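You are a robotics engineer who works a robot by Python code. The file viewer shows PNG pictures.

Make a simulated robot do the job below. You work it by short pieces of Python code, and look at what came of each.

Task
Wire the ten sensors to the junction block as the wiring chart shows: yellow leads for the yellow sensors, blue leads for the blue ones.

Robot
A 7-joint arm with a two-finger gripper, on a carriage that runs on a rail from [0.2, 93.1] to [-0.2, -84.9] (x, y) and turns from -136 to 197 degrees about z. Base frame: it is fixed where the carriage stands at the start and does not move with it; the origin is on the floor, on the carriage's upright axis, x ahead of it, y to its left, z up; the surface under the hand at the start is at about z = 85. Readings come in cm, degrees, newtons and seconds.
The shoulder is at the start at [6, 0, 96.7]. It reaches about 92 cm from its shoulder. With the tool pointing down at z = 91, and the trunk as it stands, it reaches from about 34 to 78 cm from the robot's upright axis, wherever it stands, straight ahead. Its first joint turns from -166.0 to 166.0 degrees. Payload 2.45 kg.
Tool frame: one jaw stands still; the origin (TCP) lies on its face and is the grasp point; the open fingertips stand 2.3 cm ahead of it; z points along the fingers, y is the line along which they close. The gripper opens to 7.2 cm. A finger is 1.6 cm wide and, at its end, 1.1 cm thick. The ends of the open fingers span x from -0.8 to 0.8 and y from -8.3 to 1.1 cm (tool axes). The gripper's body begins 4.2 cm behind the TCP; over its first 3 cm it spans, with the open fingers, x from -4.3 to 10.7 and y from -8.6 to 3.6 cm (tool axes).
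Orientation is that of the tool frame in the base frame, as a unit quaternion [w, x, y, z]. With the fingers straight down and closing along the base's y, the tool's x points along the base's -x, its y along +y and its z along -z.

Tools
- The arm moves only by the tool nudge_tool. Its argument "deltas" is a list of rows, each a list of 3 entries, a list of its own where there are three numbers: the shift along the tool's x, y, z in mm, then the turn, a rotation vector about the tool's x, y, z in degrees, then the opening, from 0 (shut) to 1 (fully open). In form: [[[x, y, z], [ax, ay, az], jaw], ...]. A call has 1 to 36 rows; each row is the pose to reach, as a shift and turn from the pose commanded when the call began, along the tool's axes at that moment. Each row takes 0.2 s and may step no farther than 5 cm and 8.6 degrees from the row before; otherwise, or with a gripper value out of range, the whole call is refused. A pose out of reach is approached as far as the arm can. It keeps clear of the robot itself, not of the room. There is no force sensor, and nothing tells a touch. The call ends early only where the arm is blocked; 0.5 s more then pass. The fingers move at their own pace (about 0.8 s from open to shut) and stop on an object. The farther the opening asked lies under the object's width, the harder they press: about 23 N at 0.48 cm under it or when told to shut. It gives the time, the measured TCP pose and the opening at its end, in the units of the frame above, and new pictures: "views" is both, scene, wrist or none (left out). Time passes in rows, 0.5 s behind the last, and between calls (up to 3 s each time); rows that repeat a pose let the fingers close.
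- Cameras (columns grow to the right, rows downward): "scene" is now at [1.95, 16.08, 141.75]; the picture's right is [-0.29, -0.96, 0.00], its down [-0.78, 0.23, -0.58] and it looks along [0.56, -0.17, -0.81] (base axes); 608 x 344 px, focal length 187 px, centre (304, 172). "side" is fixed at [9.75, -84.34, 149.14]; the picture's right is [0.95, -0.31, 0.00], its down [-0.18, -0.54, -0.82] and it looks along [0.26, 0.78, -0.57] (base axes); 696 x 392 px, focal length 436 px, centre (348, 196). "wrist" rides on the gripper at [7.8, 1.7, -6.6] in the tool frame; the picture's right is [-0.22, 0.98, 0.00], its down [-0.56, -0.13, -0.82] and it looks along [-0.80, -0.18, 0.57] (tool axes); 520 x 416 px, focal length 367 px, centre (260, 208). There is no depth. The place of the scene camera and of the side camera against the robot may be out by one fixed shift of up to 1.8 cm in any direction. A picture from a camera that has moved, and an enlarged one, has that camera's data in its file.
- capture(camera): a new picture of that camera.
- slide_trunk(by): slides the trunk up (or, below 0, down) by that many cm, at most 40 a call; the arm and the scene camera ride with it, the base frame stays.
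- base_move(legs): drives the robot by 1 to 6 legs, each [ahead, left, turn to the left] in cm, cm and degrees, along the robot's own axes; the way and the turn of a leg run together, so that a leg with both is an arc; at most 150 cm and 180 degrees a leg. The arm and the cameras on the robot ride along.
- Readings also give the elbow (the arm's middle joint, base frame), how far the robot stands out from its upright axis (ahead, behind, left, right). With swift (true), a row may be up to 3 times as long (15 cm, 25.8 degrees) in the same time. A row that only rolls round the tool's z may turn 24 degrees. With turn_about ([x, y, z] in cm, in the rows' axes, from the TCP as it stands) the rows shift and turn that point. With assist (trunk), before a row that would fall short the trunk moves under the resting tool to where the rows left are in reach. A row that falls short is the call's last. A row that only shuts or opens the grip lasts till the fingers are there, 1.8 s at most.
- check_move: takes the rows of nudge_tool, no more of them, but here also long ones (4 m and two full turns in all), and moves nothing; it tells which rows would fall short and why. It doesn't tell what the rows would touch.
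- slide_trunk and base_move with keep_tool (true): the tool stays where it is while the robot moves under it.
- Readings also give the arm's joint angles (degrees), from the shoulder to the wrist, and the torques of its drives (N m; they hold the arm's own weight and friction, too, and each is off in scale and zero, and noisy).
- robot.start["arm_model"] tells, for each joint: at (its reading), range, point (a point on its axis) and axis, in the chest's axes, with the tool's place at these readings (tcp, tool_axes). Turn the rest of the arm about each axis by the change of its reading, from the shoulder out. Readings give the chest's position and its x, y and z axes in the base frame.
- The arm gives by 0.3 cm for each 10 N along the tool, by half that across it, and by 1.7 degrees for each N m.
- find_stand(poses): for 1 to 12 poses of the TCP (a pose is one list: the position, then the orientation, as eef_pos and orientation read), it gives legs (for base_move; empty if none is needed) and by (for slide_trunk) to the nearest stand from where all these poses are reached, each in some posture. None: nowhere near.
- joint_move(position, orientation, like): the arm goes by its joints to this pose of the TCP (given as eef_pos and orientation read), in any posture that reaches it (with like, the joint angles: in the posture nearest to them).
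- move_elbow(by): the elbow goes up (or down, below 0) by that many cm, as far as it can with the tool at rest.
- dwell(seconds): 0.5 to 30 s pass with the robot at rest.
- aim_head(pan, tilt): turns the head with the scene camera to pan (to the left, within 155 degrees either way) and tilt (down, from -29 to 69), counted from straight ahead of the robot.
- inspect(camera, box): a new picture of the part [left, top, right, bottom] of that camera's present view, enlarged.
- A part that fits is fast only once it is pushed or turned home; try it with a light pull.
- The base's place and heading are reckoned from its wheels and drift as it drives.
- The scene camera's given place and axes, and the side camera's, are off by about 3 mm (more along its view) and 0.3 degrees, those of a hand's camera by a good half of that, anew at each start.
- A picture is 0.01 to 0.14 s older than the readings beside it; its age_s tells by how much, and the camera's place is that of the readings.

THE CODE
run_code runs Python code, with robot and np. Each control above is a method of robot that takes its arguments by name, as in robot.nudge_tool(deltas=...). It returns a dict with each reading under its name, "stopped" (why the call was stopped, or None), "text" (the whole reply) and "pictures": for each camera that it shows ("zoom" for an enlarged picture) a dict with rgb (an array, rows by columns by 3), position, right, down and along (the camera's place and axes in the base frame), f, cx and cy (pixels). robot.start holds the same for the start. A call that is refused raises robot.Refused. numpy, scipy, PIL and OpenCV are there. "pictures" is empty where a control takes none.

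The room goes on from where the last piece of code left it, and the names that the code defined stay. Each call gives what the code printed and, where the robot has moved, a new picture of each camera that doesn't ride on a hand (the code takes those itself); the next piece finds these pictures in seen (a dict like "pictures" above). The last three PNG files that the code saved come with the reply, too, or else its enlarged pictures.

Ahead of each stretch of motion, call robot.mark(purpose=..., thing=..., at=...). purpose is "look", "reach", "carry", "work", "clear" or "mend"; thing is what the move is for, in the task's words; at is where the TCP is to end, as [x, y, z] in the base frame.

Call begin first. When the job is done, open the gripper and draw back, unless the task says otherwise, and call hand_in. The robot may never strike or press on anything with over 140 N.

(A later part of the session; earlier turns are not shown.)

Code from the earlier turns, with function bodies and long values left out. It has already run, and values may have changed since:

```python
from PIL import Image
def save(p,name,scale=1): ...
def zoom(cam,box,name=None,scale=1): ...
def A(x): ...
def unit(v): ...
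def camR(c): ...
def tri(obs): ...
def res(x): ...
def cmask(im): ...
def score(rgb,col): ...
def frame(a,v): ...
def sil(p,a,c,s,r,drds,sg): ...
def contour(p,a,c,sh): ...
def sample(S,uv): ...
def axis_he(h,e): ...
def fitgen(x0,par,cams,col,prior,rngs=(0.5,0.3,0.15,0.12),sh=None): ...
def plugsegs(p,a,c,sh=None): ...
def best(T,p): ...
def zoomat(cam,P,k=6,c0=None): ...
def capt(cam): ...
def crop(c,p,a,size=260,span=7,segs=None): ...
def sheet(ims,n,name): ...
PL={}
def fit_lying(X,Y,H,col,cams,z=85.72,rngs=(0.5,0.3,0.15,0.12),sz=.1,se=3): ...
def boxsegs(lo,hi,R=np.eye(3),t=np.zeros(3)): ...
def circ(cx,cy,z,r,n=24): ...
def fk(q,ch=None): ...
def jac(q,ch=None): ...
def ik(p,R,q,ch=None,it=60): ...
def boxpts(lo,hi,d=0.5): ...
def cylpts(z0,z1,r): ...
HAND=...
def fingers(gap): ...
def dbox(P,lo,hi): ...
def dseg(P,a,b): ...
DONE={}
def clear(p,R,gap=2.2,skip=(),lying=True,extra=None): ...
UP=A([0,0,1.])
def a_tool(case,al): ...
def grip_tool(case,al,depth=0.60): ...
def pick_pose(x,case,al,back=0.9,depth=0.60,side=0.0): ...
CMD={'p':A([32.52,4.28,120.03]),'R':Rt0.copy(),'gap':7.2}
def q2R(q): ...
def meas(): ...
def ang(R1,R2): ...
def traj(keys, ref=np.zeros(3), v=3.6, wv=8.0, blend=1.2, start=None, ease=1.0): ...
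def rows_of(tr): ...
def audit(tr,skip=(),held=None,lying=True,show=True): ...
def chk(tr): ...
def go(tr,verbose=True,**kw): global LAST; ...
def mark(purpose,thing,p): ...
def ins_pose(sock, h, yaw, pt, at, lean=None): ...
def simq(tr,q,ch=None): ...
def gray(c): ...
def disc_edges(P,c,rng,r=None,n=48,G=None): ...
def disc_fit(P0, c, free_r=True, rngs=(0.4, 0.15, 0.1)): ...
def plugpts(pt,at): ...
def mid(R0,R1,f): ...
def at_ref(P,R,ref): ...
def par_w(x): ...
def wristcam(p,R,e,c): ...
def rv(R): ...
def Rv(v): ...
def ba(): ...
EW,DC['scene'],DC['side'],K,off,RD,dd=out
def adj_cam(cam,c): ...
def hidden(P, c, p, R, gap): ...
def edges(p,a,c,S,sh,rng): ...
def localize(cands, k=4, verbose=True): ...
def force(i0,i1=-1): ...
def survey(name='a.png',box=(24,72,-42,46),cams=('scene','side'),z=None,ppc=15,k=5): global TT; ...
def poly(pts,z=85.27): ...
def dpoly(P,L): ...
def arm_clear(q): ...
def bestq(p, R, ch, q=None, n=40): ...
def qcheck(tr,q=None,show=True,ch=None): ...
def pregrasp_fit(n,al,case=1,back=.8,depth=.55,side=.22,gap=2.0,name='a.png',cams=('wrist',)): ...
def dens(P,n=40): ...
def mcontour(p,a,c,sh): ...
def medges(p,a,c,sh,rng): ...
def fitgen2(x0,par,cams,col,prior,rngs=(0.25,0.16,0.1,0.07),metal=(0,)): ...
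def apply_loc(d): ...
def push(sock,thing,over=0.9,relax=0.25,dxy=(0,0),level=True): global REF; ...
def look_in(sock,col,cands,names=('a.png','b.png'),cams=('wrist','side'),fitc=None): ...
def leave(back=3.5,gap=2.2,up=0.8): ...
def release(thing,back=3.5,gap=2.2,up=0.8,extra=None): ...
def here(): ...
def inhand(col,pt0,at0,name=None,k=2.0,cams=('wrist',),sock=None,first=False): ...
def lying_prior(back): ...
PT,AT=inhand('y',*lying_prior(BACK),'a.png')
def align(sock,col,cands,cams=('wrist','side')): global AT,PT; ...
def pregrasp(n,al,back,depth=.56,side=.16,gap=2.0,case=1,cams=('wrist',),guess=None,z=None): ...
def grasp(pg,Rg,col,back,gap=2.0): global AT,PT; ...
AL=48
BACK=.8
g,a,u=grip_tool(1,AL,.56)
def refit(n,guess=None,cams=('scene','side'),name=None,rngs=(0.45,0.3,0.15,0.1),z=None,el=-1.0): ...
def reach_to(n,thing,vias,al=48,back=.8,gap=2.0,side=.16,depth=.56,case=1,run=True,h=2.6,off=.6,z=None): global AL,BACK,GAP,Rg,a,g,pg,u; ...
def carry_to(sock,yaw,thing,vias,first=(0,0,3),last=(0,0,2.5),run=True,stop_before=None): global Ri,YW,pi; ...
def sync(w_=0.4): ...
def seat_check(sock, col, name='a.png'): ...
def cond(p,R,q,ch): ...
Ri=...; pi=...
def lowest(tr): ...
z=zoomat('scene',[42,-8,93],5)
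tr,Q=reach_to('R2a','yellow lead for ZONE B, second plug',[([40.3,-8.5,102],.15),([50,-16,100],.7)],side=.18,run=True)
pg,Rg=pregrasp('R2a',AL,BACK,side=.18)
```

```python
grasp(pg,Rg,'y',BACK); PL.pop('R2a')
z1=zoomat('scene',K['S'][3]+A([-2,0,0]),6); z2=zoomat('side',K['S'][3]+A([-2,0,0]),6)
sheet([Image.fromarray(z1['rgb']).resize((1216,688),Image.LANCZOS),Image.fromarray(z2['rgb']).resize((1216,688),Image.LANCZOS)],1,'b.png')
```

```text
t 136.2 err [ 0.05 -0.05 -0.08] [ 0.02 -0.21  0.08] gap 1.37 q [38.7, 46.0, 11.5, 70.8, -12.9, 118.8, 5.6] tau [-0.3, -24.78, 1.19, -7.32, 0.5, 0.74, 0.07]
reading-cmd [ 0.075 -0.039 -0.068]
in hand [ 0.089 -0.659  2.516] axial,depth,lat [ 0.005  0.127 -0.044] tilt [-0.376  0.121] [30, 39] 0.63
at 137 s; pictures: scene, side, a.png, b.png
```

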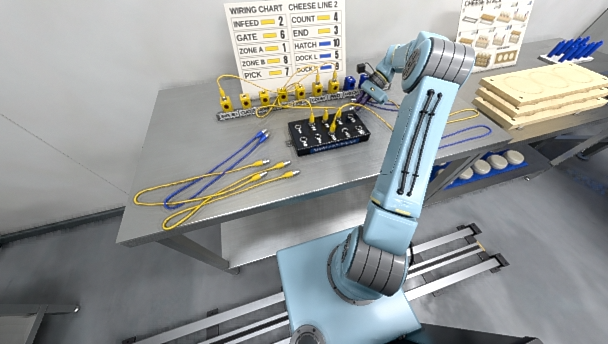

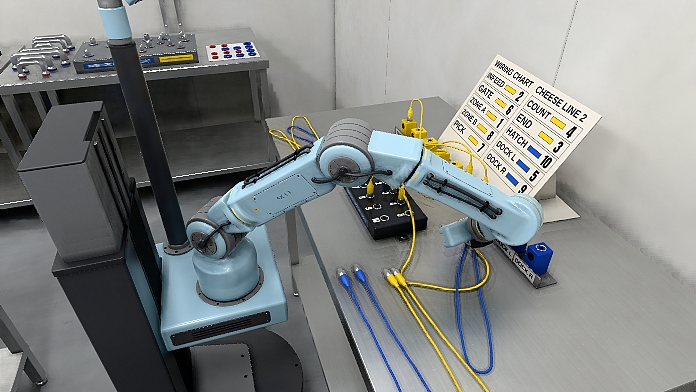

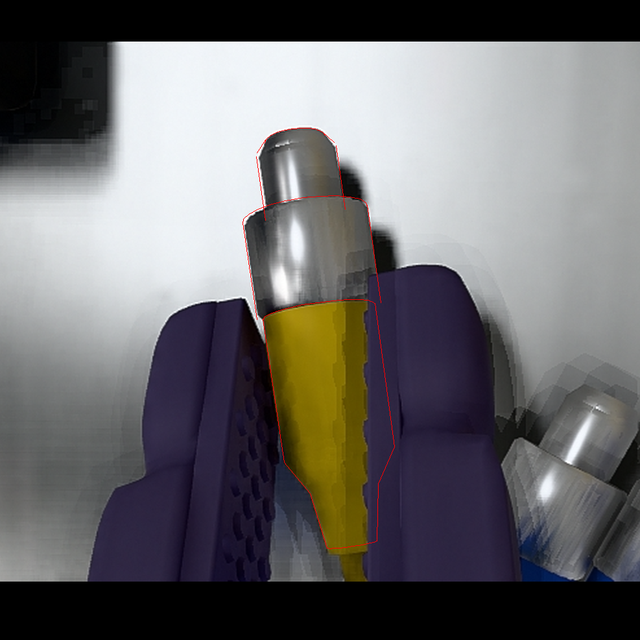

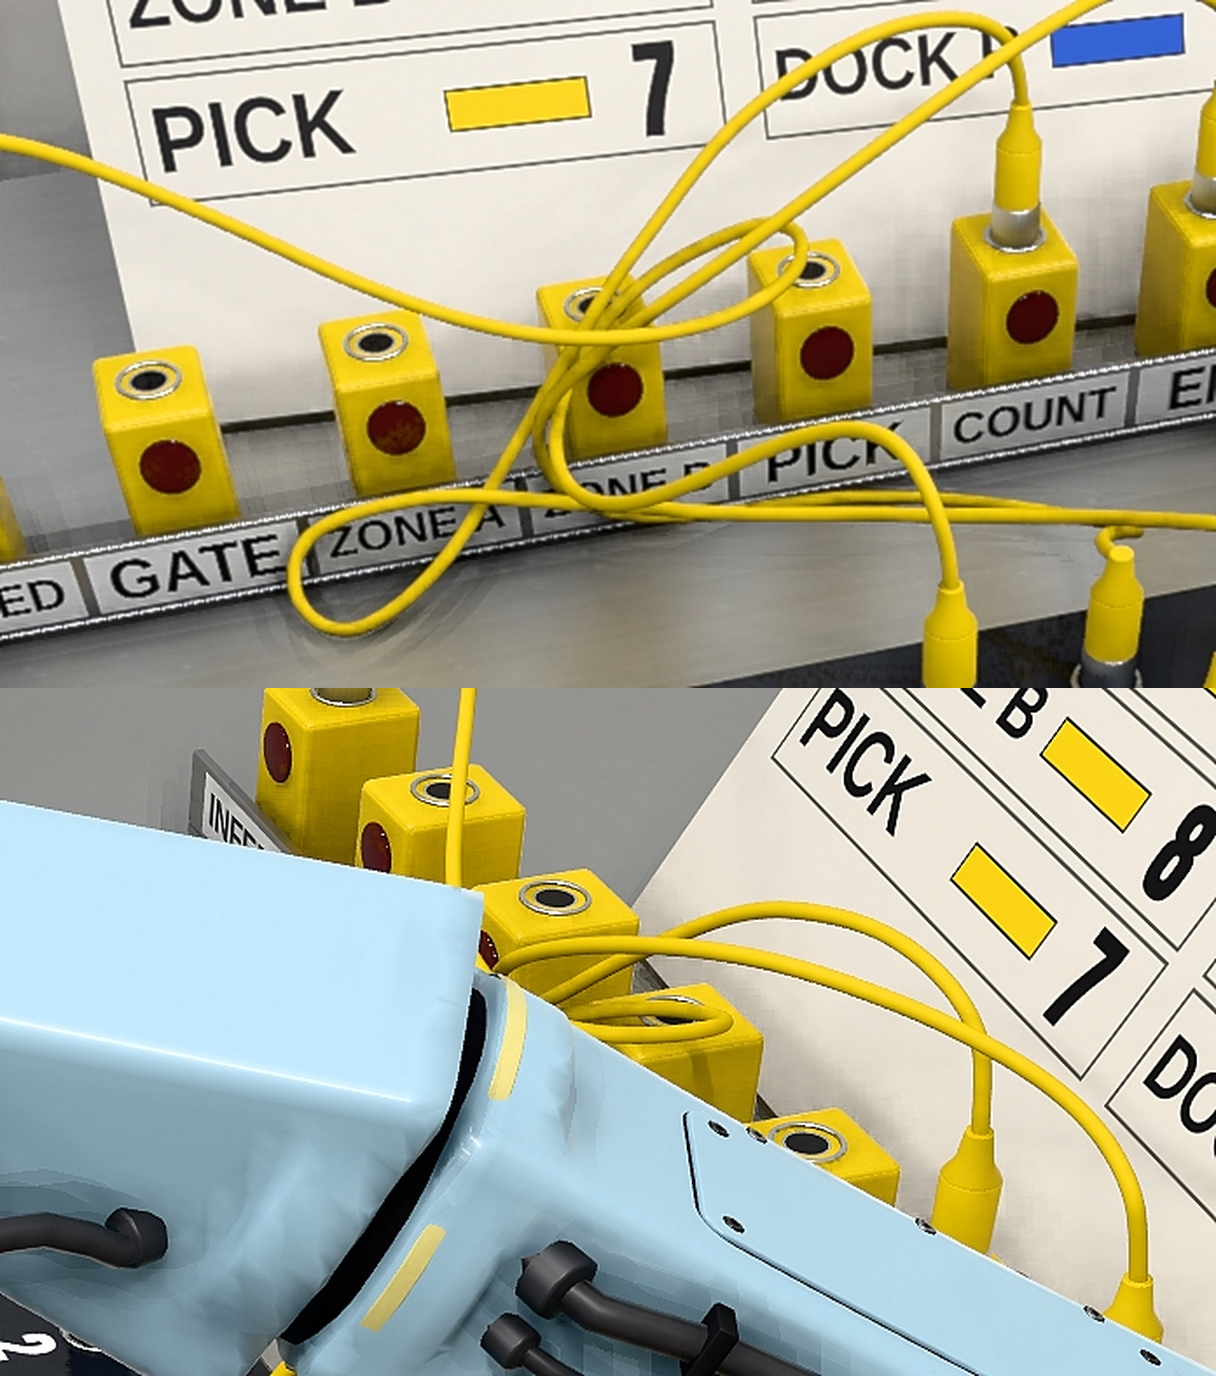

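```python
def ray(c,u,v): return unit(c['along']+c['right']*(u-c['cx'])/c['f']+c['down']*(v-c['cy'])/c['f'])
def tri2(c1,uv1,c2,uv2):
    d1,d2=ray(c1,*uv1),ray(c2,*uv2); t=np.linalg.lstsq(np.c_[d1,-d2],c2['position']-c1['position'],rcond=None)[0]
    a_,b_=c1['position']+d1*t[0],c2['position']+d2*t[1]; return (a_+b_)/2,np.linalg.norm(a_-b_)
def tricurve(c1,pts1,c2,poly2,s1=1,s2=1):
    # for each point of picture 1, the crossings of its epipolar line with the polyline of picture 2
    poly2=A(poly2,float); out=[]
    for uv in pts1:
        d1=ray(c1,*(A(uv)/s1)); n=np.cross(d1,c2['position']-c1['position']); D=A([ray(c2,*(p/s2)) for p in poly2]); e=D@n; res=[]
        for i in range(len(e)-1):
            if e[i]*e[i+1]<=0:
                t=e[i]/(e[i]-e[i+1]); res.append(tri2(c1,A(uv)/s1,c2,(poly2[i]*(1-t)+poly2[i+1]*t)/s2)[0].round(1))
        print(uv,res); out+=res[:1]
    return out
s1=A([1216/z1['rgb'].shape[1],688/z1['rgb'].shape[0]]); s2=A([1216/z2['rgb'].shape[1],688/z2['rgb'].shape[0]]); print(s1,s2)
o=A([0,688])
print('INFEED loop'); tricurve(z1,[(803,245),(770,225),(700,245),(770,290),(700,325),(620,338)],z2,A([(570,1015),(620,1005),(680,1003),(720,1013),(731,1024),(715,1035),(660,1037),(610,1032),(570,1022)])-o,s1,s2)
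print('COUNT arch'); tricurve(z1,[(1015,60),(950,18),(850,45),(750,120),(700,175),(650,240),(610,290)],z2,A([(983,1130),(983,1060),(965,1000),(920,950),(850,917),(780,908),(720,917),(660,942),(600,972),(545,1003)])-o,s1,s2)
print('END arch'); tricurve(z1,[(1090,5),(1000,60),(900,130),(800,205),(720,265),(640,320)],z2,A([(1139,1275),(1135,1200),(1100,1125),(1040,1070),(950,1022),(850,982),(750,955),(650,943),(560,947),(500,968)])-o,s1,s2)
print('INFEED run'); tricurve(z1,[(10,145),(100,178),(200,220),(300,265),(400,305),(500,332)],z2,A([(468,690),(462,760),(456,830),(454,885)])-o,s1,s2);
```

```text
[2. 2.] [1.747 1.755]
INFEED loop
Traceback (most recent call last):
  File "code87", line 17, in <module>
    print('INFEED loop'); tricurve(z1,[(803,245),(770,225),(700,245),(770,290),(700,325),(620,338)],z2,A([(570,1015),(620,1005),(680,1003),(720,1013),(731,1024),(715,1035),(660,1037),(610,1032),(570,1022)])-o,s1,s2)
                          ~~~~~~~~^^^^^^^^^^^^^^^^^^^^^^^^^^^^^^^^^^^^^^^^^^^^^^^^^^^^^^^^^^^^^^^^^^^^^^^^^^^^^^^^^^^^^^^^^^^^^^^^^^^^^^^^^^^^^^^^^^^^^^^^^^^^^^^^^^^^^^^^^^^^^^^^^^^^^^^^^^^^^^^^^^^^^^^^^^^^^^^^^^^^^
  File "code87", line 7, in tricurve
    poly2=A(poly2,float); out=[]
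TypeError: A() takes 1 positional argument but 2 were given
at 137 s; pictures: none, as the robot has not moved
```

```python
def tricurve(c1,pts1,c2,poly2,s1=1,s2=1):
    poly2=A(poly2); out=[]
    for uv in pts1:
        d1=ray(c1,*(A(uv)/s1)); n=np.cross(d1,c2['position']-c1['position']); D=A([ray(c2,*(p/s2)) for p in poly2]); e=D@n; res=[]
        for i in range(len(e)-1):
            if e[i]*e[i+1]<=0:
                t=e[i]/(e[i]-e[i+1]); res.append(tri2(c1,A(uv)/s1,c2,(poly2[i]*(1-t)+poly2[i+1]*t)/s2)[0].round(1))
        print(uv,res); out+=res[:1]
    return out
print('INFEED loop'); tricurve(z1,[(803,245),(770,225),(700,245),(770,290),(700,325),(620,338)],z2,A([(570,1015),(620,1005),(680,1003),(720,1013),(731,1024),(715,1035),(660,1037),(610,1032),(570,1022)])-o,s1,s2)
print('COUNT arch'); tricurve(z1,[(1015,60),(950,18),(850,45),(750,120),(700,175),(650,240),(610,290)],z2,A([(983,1130),(983,1060),(965,1000),(920,950),(850,917),(780,908),(720,917),(660,942),(600,972),(545,1003)])-o,s1,s2)
print('END arch'); tricurve(z1,[(1090,5),(1000,60),(900,130),(800,205),(720,265),(640,320)],z2,A([(1139,1275),(1135,1200),(1100,1125),(1040,1070),(950,1022),(850,982),(750,955),(650,943),(560,947),(500,968)])-o,s1,s2)
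print('INFEED run'); tricurve(z1,[(10,145),(100,178),(200,220),(300,265),(400,305),(500,332)],z2,A([(468,690),(462,760),(456,830),(454,885)])-o,s1,s2);
```

```text
INFEED loop
(803, 245) [array([60.6,  0.8, 95.1]), array([62. ,  0.4, 94.3])]
(770, 225) [array([62.7,  1.2, 94.7]), array([64. ,  0.9, 93.9])]
(700, 245) [array([64.7,  2.9, 93.3]), array([65.3,  2.8, 93. ])]
(770, 290) []
(700, 325) []
(620, 338) [array([62.8,  5.9, 91.9]), array([63.9,  5.8, 91.3])]
COUNT arch
(1015, 60) [array([65.8, -7.2, 96.7]), array([ 58.9,  -4.7, 100.2])]
(950, 18) [array([65.7, -5.1, 98.2]), array([62.3, -4. , 99.9])]
(850, 45) [array([66.9, -2.5, 97.3]), array([65. , -1.9, 98.3])]
(750, 120) [array([70.2, -0.1, 93.9]), array([64.5,  1.3, 96.9])]
(700, 175) [array([71.9,  1.2, 91.5]), array([64.1,  2.9, 95.7])]
(650, 240) [array([73.4,  2.7, 88.8]), array([63.7,  4.6, 94.3])]
(610, 290) [array([63.5,  6. , 93.1])]
END arch
(1090, 5) [array([65.8, -9.5, 98. ]), array([ 61.2,  -7.6, 100.2])]
(1000, 60) [array([68.7, -7.8, 95.3]), array([60.4, -4.8, 99.5])]
(900, 130) [array([71.5, -5.5, 92.2]), array([59.8, -1.8, 98.4])]
(800, 205) [array([74.4, -2.8, 88.6]), array([59.7,  1.1, 96.8])]
(720, 265) [array([76.7, -0.4, 85.6]), array([59.9,  3.4, 95.3])]
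(640, 320) [array([60.5,  5.7, 93.8])]
INFEED run
(10, 145) []
(100, 178) []
(200, 220) []
(300, 265) [array([63.5, 14.7, 95.3])]
(400, 305) [array([62.2, 12.2, 94.4])]
(500, 332) []
at 137 s; pictures: none, as the robot has not moved
```

```python
tr,Q=carry_to(K['S'][3],-20,'yellow lead for ZONE B into its sensor',[([54.5,-16,93],.1),([55,-6,102.5],.5),([58,6,104],.85),([61,15,104],1.0)],first=(0,0.5,3),stop_before=1,run=False)
lowest(tr)
```

```text
seated {'body': (5.48, 'S2'), 'cam': (6.54, 'L3a'), 'wrist': (9.24, 'S2'), 'fing': (0.84, 'S3')}
17 rows, max step [3.5 7.8] {'body': (3.35, 'R3a', 0), 'cam': (8.1, 'END', 0), 'wrist': (3.89, 'S8', 0), 'fing': (1.23, 'R3b', 0), 'plug': (1.58, 'R3b', 0)}
end q [-12.  17.  18.  87. -61.  64.  49.] margin [125.  72. 129.  57. 103.  43. 123.] dq [5. 5. 1. 2. 8. 7. 6.] ikerr 0.01 min|q6| 64.0 arm clear 7.5 elbow [ 20.   4. 122.]
every row is in reach
0  body[ 56. -27.  87.] cam[ 58. -25.  96.] wrist[ 58. -29.  90.] fing[ 56. -19.  85.]
1  body[ 56. -27.  89.] cam[ 58. -24.  98.] wrist[ 57. -28.  92.] fing[ 53. -19.  87.]
2  body[ 56. -25.  92.] cam[ 57. -23. 100.] wrist[ 57. -27.  95.] fing[ 53. -18.  89.]
3  body[ 56. -24.  95.] cam[ 56. -20. 103.] wrist[ 57. -25.  98.] fing[ 53. -17.  92.]
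4  body[ 56. -21.  97.] cam[ 56. -17. 106.] wrist[ 56. -22. 101.] fing[ 53. -15.  94.]
5  body[ 49. -20. 100.] cam[ 52.  -8. 107.] wrist[ 56. -20. 104.] fing[ 53. -13.  95.]
6  body[ 49. -18. 102.] cam[ 51.  -6. 108.] wrist[ 56. -17. 106.] fing[ 53. -12.  97.]
7  body[ 50. -16. 104.] cam[ 50.  -3. 109.] wrist[ 55. -15. 109.] fing[ 54. -10.  99.]
8  body[ 50. -14. 106.] cam[ 49.  -1. 110.] wrist[ 53. -12. 111.] fing[ 54.  -8. 101.]
9  body[ 48.  -9. 107.] cam[ 49.   2. 110.] wrist[ 52.  -8. 112.] fing[ 53.  -5. 102.]
10  body[ 48.  -6. 107.] cam[ 49.   5. 109.] wrist[ 51.  -3. 112.] fing[ 54.  -3. 102.]
11  body[ 49.  -4. 107.] cam[ 48.   7. 108.] wrist[ 50.   1. 112.] fing[ 55.  -0. 102.]
12  body[ 49.  -1. 107.] cam[ 48.  10. 107.] wrist[ 50.   5. 112.] fing[ 56.   2. 103.]
13  body[ 50.   1. 107.] cam[ 48.  12. 106.] wrist[ 51.   9. 111.] fing[ 56.   5. 103.]
14  body[ 51.   4. 107.] cam[ 49.  15. 105.] wrist[ 51.  12. 110.] fing[ 58.   8. 103.]
15  body[ 52.   8. 107.] cam[ 48.  19. 104.] wrist[ 52.  16. 110.] fing[ 59.  11. 103.]
16  body[ 53.  10. 107.] cam[ 48.  21. 104.] wrist[ 52.  18. 109.] fing[ 60.  13. 103.]
17  body[ 57.  20. 107.] cam[ 48.  21. 103.] wrist[ 52.  19. 109.] fing[ 61.  17. 103.]
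at 137 s; pictures: scene, side
```

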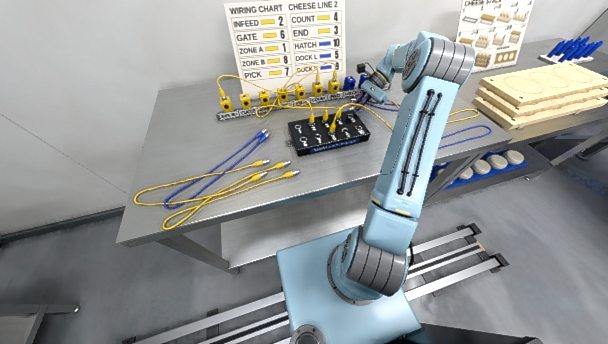

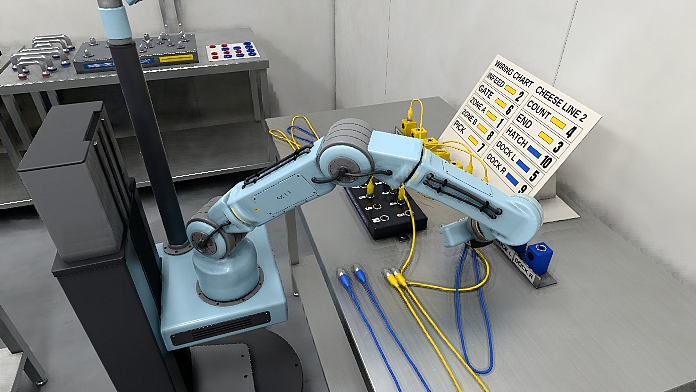

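```python
tr,Q=carry_to(K['S'][3],-20,'yellow lead for ZONE B into its sensor',[([54.5,-16,93],.1),([55,-6,102.5],.5),([60.5,9,104],1.0)],first=(0,0.5,3),stop_before=1,run=True)
zoom('side',[340,110,540,330],'b.png',2); save(zoomat('scene',[55,-8,90],3),'a.png',2)
```

```text
seated {'body': (5.48, 'S2'), 'cam': (6.54, 'L3a'), 'wrist': (9.24, 'S2'), 'fing': (0.84, 'S3')}
16 rows, max step [3.3 8. ] {'body': (3.37, 'R3a', 0), 'cam': (8.11, 'END', 0), 'wrist': (3.91, 'S8', 0), 'fing': (1.27, 'R3b', 0), 'plug': (1.61, 'R3b', 0)}
end q [ -5.  13.  17.  93. -55.  57.  45.] margin [125.  72. 130.  54. 109.  43. 127.] dq [4. 5. 1. 2. 8. 7. 6.] ikerr 0.01 min|q6| 57.0 arm clear 7.5 elbow [ 18.   2. 123.]
every row is in reach
t 140.5 err [-0.1  -0.02  0.15] [-0.   -0.06  0.03] gap 1.37 q [-5.9, 12.4, 15.7, 93.0, -54.6, 56.6, 44.8] tau [-0.63, -15.94, -0.37, -8.98, -0.72, -0.68, -0.12]
at 142 s; pictures: scene, side, b.png, a.png
```

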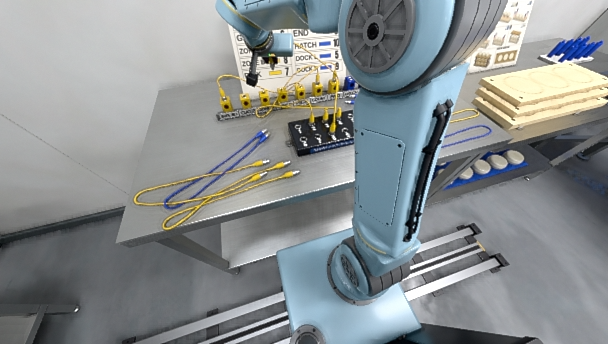

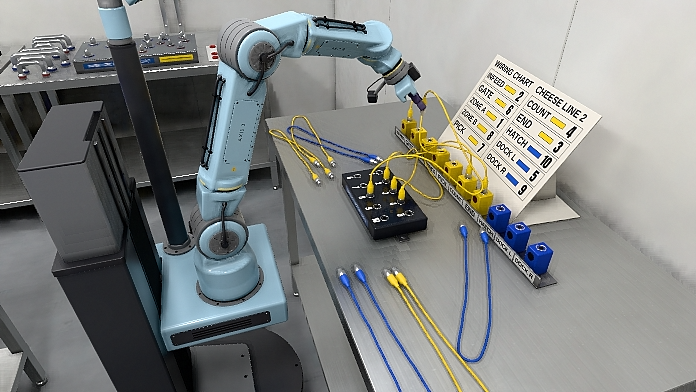

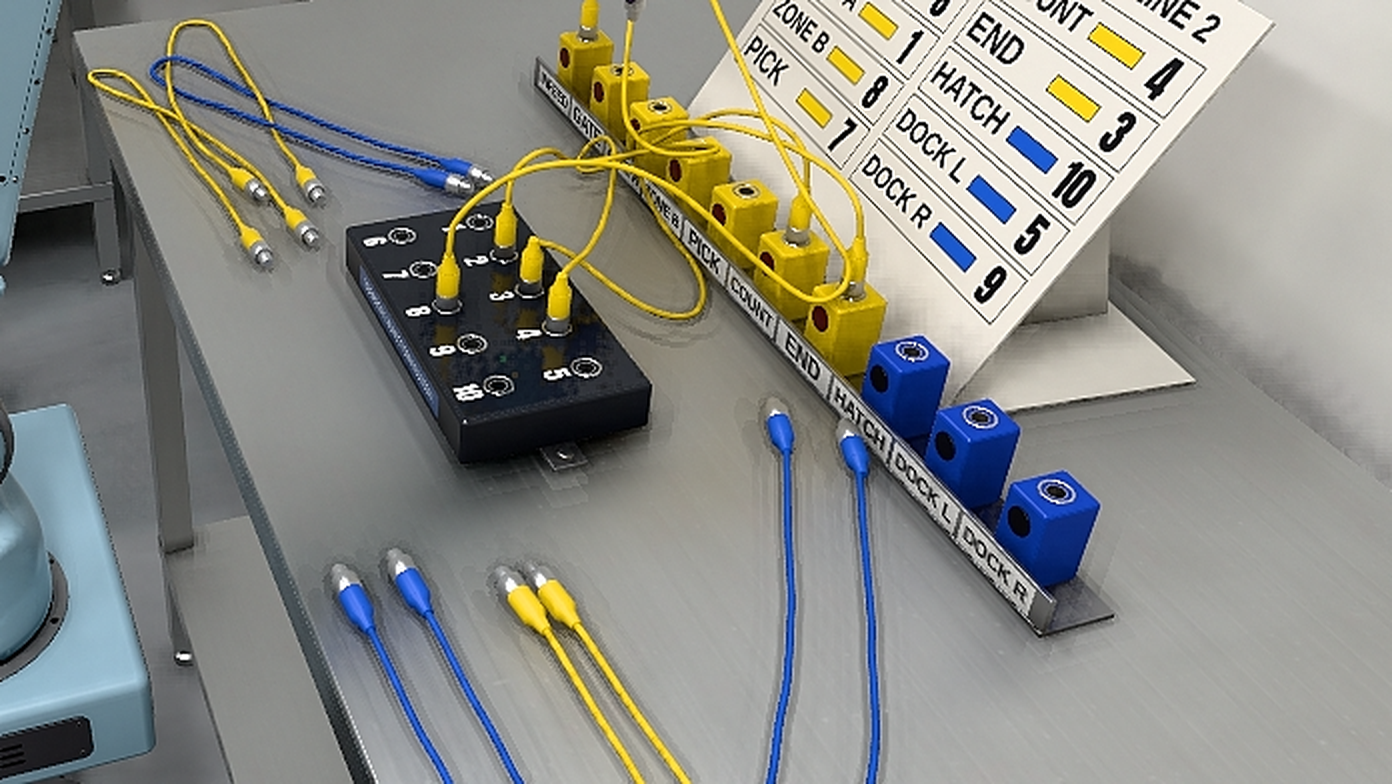

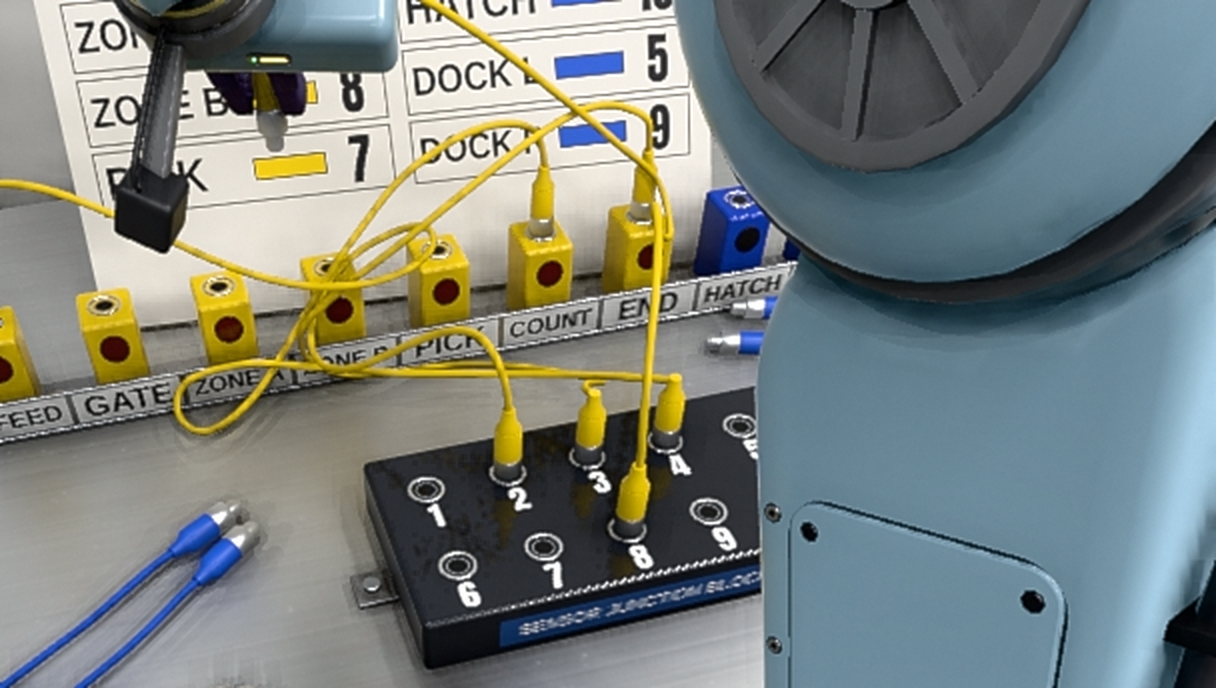

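```python
here(); sync(); tr=traj([(pi+A([0,0,5]),Ri,0,3),(pi+UP*.9,Ri,0,2),(pi,Ri,0,.6)],ref=g,blend=.9); audit(tr,held={'plug':plugpts(PT,AT)}); go(tr)
O=align(K['S'][3],'y',[('S',i) for i in (3,2,1,4)]); zoom('side',[340,110,540,330],'b.png',2); save(capt('wrist'),'c.png',2)
```

```text
8 rows, max step [2.8 0. ] {'body': (7.25, 'S2', 7), 'cam': (7.76, 'block', 7), 'wrist': (10.87, 'S2', 7), 'fing': (2.69, 'S3', 7), 'plug': (0.79, 'S3', 7)}
t 144.3 err [-0.04  0.13  0.12] [-0.18 -0.03 -0.15] gap 1.37 q [-3.0, 21.4, 14.1, 95.8, -59.6, 43.5, 55.9] tau [-0.6, -18.12, -0.04, -9.05, -0.58, -0.4, -0.17]
Traceback (most recent call last):
  File "code54", line 3, in align
    here(); e0=CUR['p']-CMD['p']; d,O=localize(cands); apply_loc(d); print('reading-cmd',e0,'true-cmd',CUR['p']-CMD['p'])
                                      ~~~~~~~~^^^^^^^
  File "code24", line 37, in localize
    dist=np.linalg.norm(K[t][i]-cw['position']); c=zoomat('wrist',K[t][i],min(6,max(2,dist/3.2)),cw); f=disc_fit(K[t][i],c)
                                                                                                        ~~~~~~~~^^^^^^^^^^^
  File "code19", line 25, in disc_fit
    W_=A([onz(e,c,P0[2]) for e in E[ok]])[:,:2]
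          ~~~^^^^^^^^^^^
  File "code5", line 17, in onz
    d=ray(uv,c); return c['position']+d*(z-c['position'][2])/d[2]
TypeError: ray() missing 1 required positional argument: 'v'
at 144 s; pictures: scene, side, 726_zoom.png, 727_zoom.png
```

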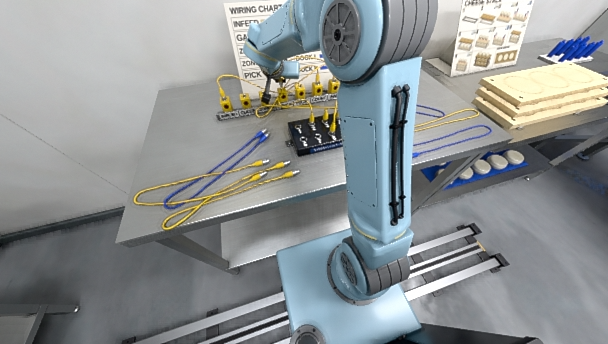

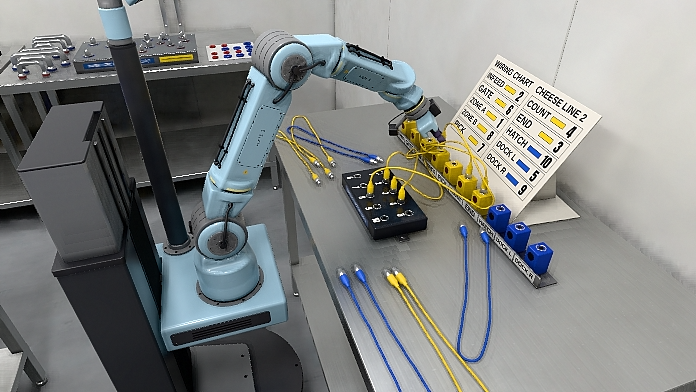

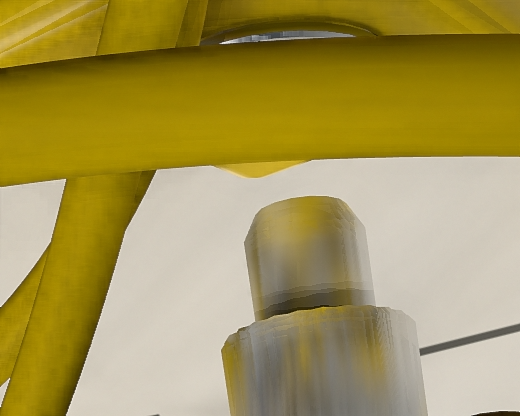

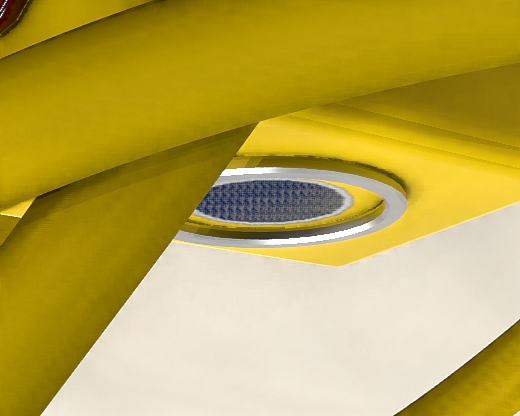

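```python
import linecache
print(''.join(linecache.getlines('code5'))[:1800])
def ray3(c,u,v): return unit(c['along']+c['right']*(u-c['cx'])/c['f']+c['down']*(v-c['cy'])/c['f'])
def ray(*a_):
    return ray3(*a_) if len(a_)==3 else ray3(a_[1],a_[0][0],a_[0][1])
O=align(K['S'][3],'y',[('S',i) for i in (3,2,1,4)]); zoom('side',[340,110,540,330],'b.png',2); save(capt('wrist'),'c.png',2)
```

```text
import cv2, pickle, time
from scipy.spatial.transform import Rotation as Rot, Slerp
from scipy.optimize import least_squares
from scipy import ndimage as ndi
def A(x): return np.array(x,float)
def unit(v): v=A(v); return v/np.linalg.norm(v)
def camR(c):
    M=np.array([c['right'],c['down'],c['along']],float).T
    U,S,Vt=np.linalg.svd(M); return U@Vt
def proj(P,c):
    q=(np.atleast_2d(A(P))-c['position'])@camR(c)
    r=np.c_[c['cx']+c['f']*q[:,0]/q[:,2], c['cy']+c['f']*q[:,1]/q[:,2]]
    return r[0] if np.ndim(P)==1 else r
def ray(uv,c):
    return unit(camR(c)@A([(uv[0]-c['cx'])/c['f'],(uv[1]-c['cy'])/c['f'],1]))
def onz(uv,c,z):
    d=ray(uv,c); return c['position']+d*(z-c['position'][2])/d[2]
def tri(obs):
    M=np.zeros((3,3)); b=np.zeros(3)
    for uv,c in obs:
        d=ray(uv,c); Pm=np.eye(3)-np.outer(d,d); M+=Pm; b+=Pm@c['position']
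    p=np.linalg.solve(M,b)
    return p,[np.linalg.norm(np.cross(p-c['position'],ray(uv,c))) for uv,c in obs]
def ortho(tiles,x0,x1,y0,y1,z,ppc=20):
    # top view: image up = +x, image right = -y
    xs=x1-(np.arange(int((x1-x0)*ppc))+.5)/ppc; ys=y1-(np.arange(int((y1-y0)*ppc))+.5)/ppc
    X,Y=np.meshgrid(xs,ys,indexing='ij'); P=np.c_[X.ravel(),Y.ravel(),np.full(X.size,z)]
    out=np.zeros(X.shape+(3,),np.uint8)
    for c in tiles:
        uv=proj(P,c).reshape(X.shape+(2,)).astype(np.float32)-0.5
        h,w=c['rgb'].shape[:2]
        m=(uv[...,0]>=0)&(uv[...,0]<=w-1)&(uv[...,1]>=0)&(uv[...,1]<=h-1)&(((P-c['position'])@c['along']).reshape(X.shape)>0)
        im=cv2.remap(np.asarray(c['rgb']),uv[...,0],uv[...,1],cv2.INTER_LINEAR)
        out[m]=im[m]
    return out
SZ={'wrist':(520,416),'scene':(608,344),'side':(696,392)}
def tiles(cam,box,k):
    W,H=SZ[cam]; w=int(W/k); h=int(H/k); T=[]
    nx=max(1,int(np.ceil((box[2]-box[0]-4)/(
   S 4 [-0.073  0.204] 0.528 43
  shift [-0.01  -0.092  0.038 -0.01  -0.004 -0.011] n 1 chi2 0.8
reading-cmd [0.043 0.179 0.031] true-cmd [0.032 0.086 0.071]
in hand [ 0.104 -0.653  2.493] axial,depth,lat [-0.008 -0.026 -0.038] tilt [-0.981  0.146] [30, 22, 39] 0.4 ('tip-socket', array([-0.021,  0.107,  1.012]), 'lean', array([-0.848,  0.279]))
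at 144 s; pictures: a.png, b.png, c.png
```

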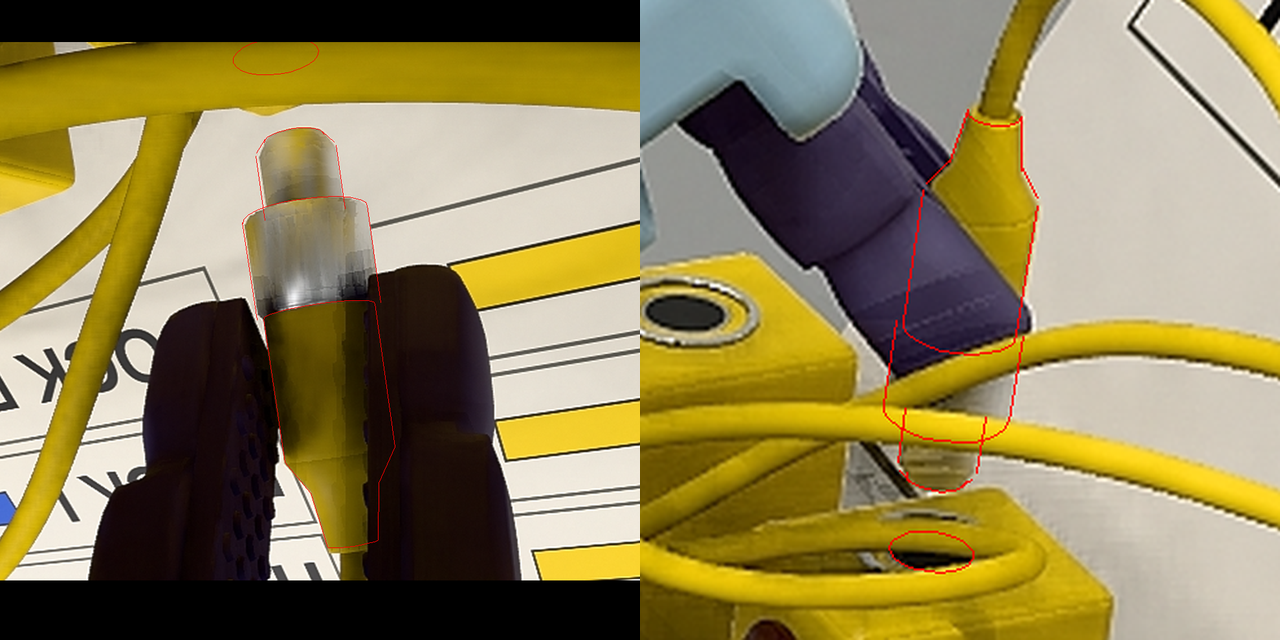

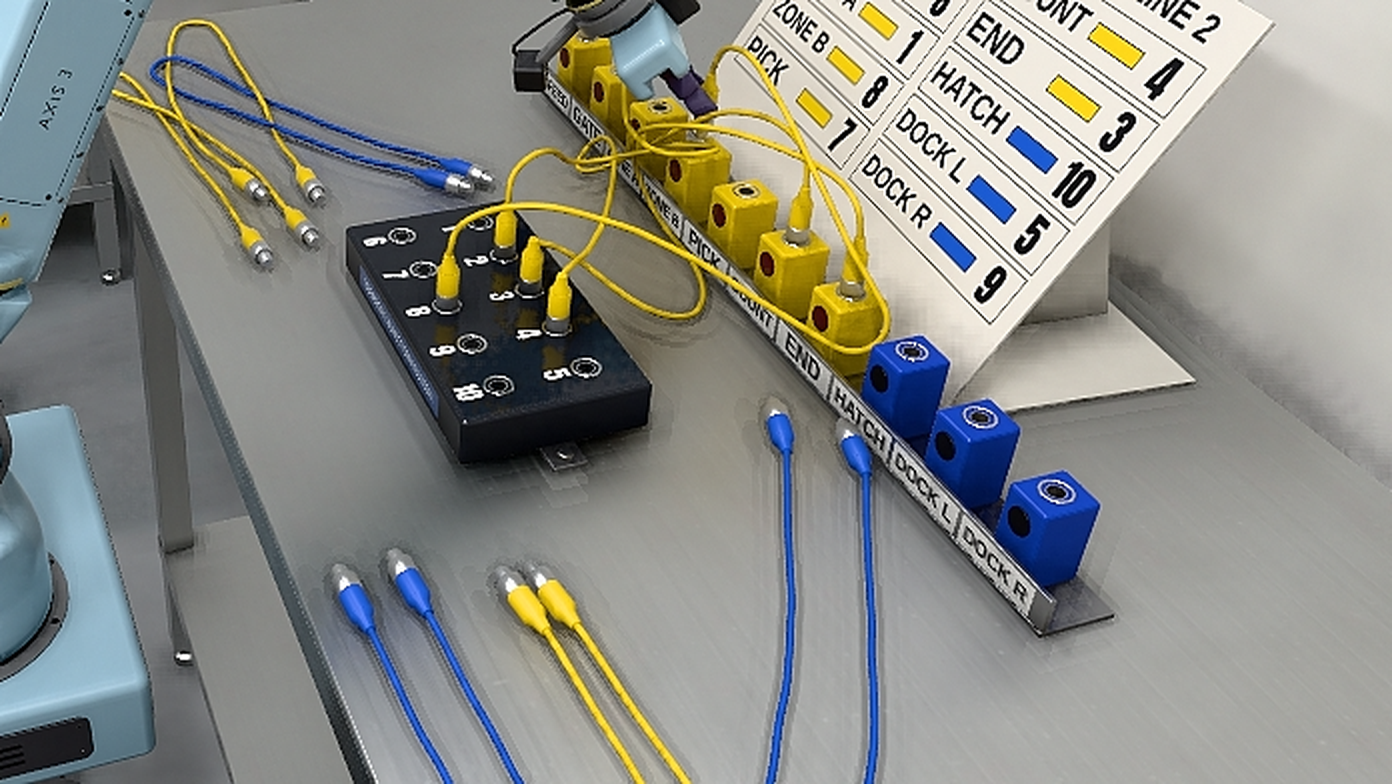

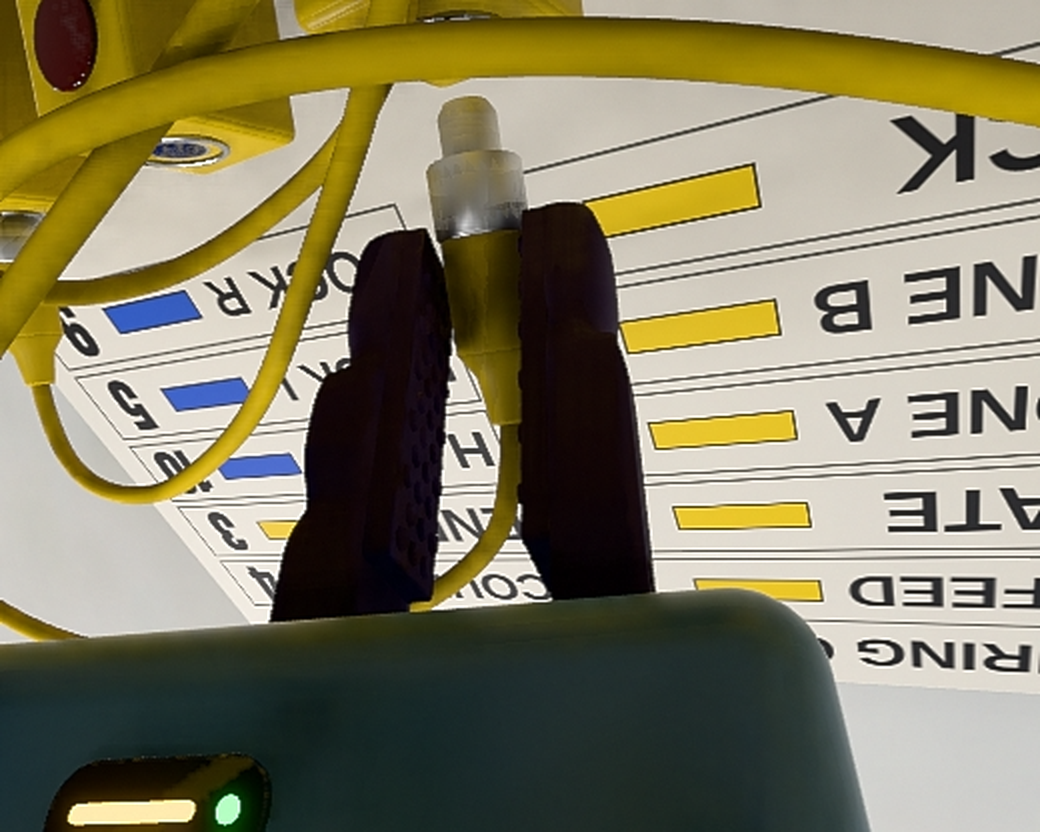

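```python
def ray(uv,c): return unit(camR(c)@A([(uv[0]-c['cx'])/c['f'],(uv[1]-c['cy'])/c['f'],1]))
def tri2(c1,uv1,c2,uv2):
    p_,e_=tri([(uv1,c1),(uv2,c2)]); return p_,sum(e_)
def tricurve(c1,pts1,c2,poly2,s1=1,s2=1):
    poly2=A(poly2); out=[]
    for uv in pts1:
        d1=ray(A(uv)/s1,c1); n=np.cross(d1,c2['position']-c1['position']); e=A([ray(p/s2,c2) for p in poly2])@n; res=[]
        for i in range(len(e)-1):
            if e[i]*e[i+1]<=0:
                t=e[i]/(e[i]-e[i+1]); res.append(tri2(c1,A(uv)/s1,c2,(poly2[i]*(1-t)+poly2[i+1]*t)/s2)[0].round(1))
        print(uv,res); out+=res[:1]
    return out
push(K['S'][3],'yellow lead for ZONE B into its sensor',level=False,dxy=(0,-0.06)); seat_check(K['S'][3],'y'); save(capt('wrist'),'c.png',2)
```

```text
seated clearance {'body': (5.46, 'S2'), 'cam': (6.34, 'block'), 'wrist': (9.21, 'S2'), 'fing': (0.75, 'S3')}
t 146.5 err [0.04 0.15 0.35] [-0.25 -0.75  0.35] gap 1.35 q [-4.1, 22.2, 12.4, 98.2, -61.8, 39.8, 60.6] tau [1.66, -14.89, -1.27, -6.11, -0.21, 0.4, -0.12]
force [1.325 2.756 5.822]
collar above socket (side) -0.083 [20] 0.28 | hand: 0.02
at 146 s; pictures: scene, side, a.png, c.png
```

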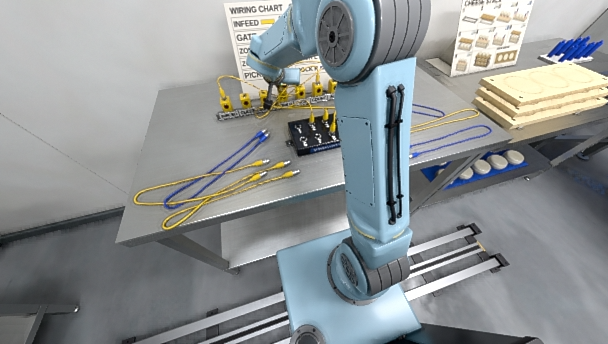

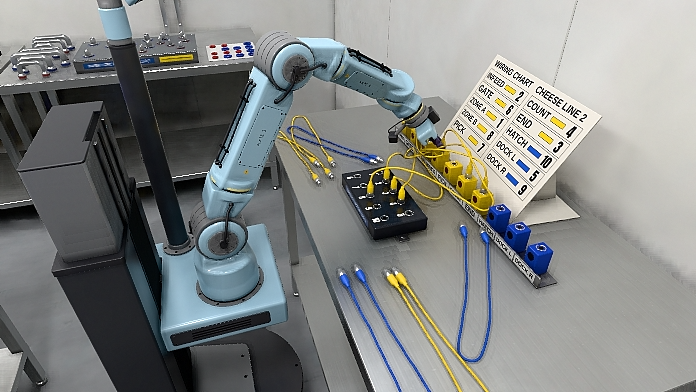

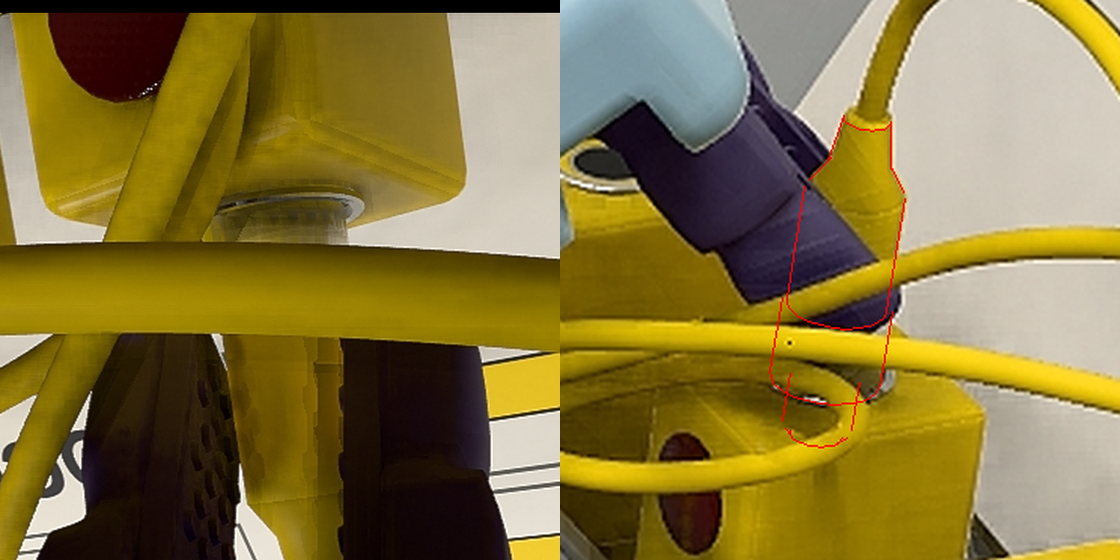

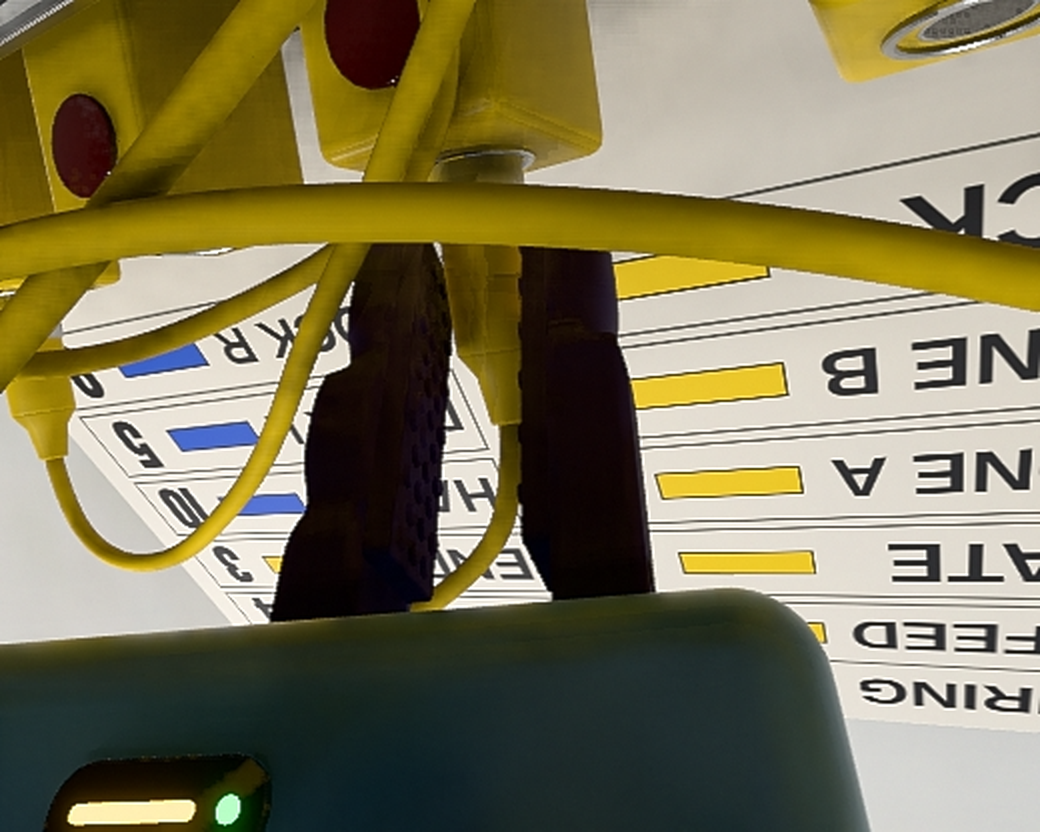

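```python
DONE['ZONE B']=K['S'][3]
release('yellow lead for ZONE B',back=4,up=2.5); here(); sync()
survey('s.png',box=(24,72,-56,-4),cams=('side',),ppc=24)
zoom('side',[340,110,540,330],'b.png',2); save(zoomat('scene',[55,-8,90],3),'a.png',2)
```

```text
t 148.2 err [ 0.24 -0.19  0.  ] [ 0.05 -0.22 -0.19] gap 2.25 q [-3.9, 17.4, 14.7, 95.5, -56.9, 48.0, 51.5] tau [-0.45, -16.78, 0.2, -9.13, -0.62, -0.43, -0.1]
at 148 s; pictures: scene, side, s.png, b.png, a.png
```

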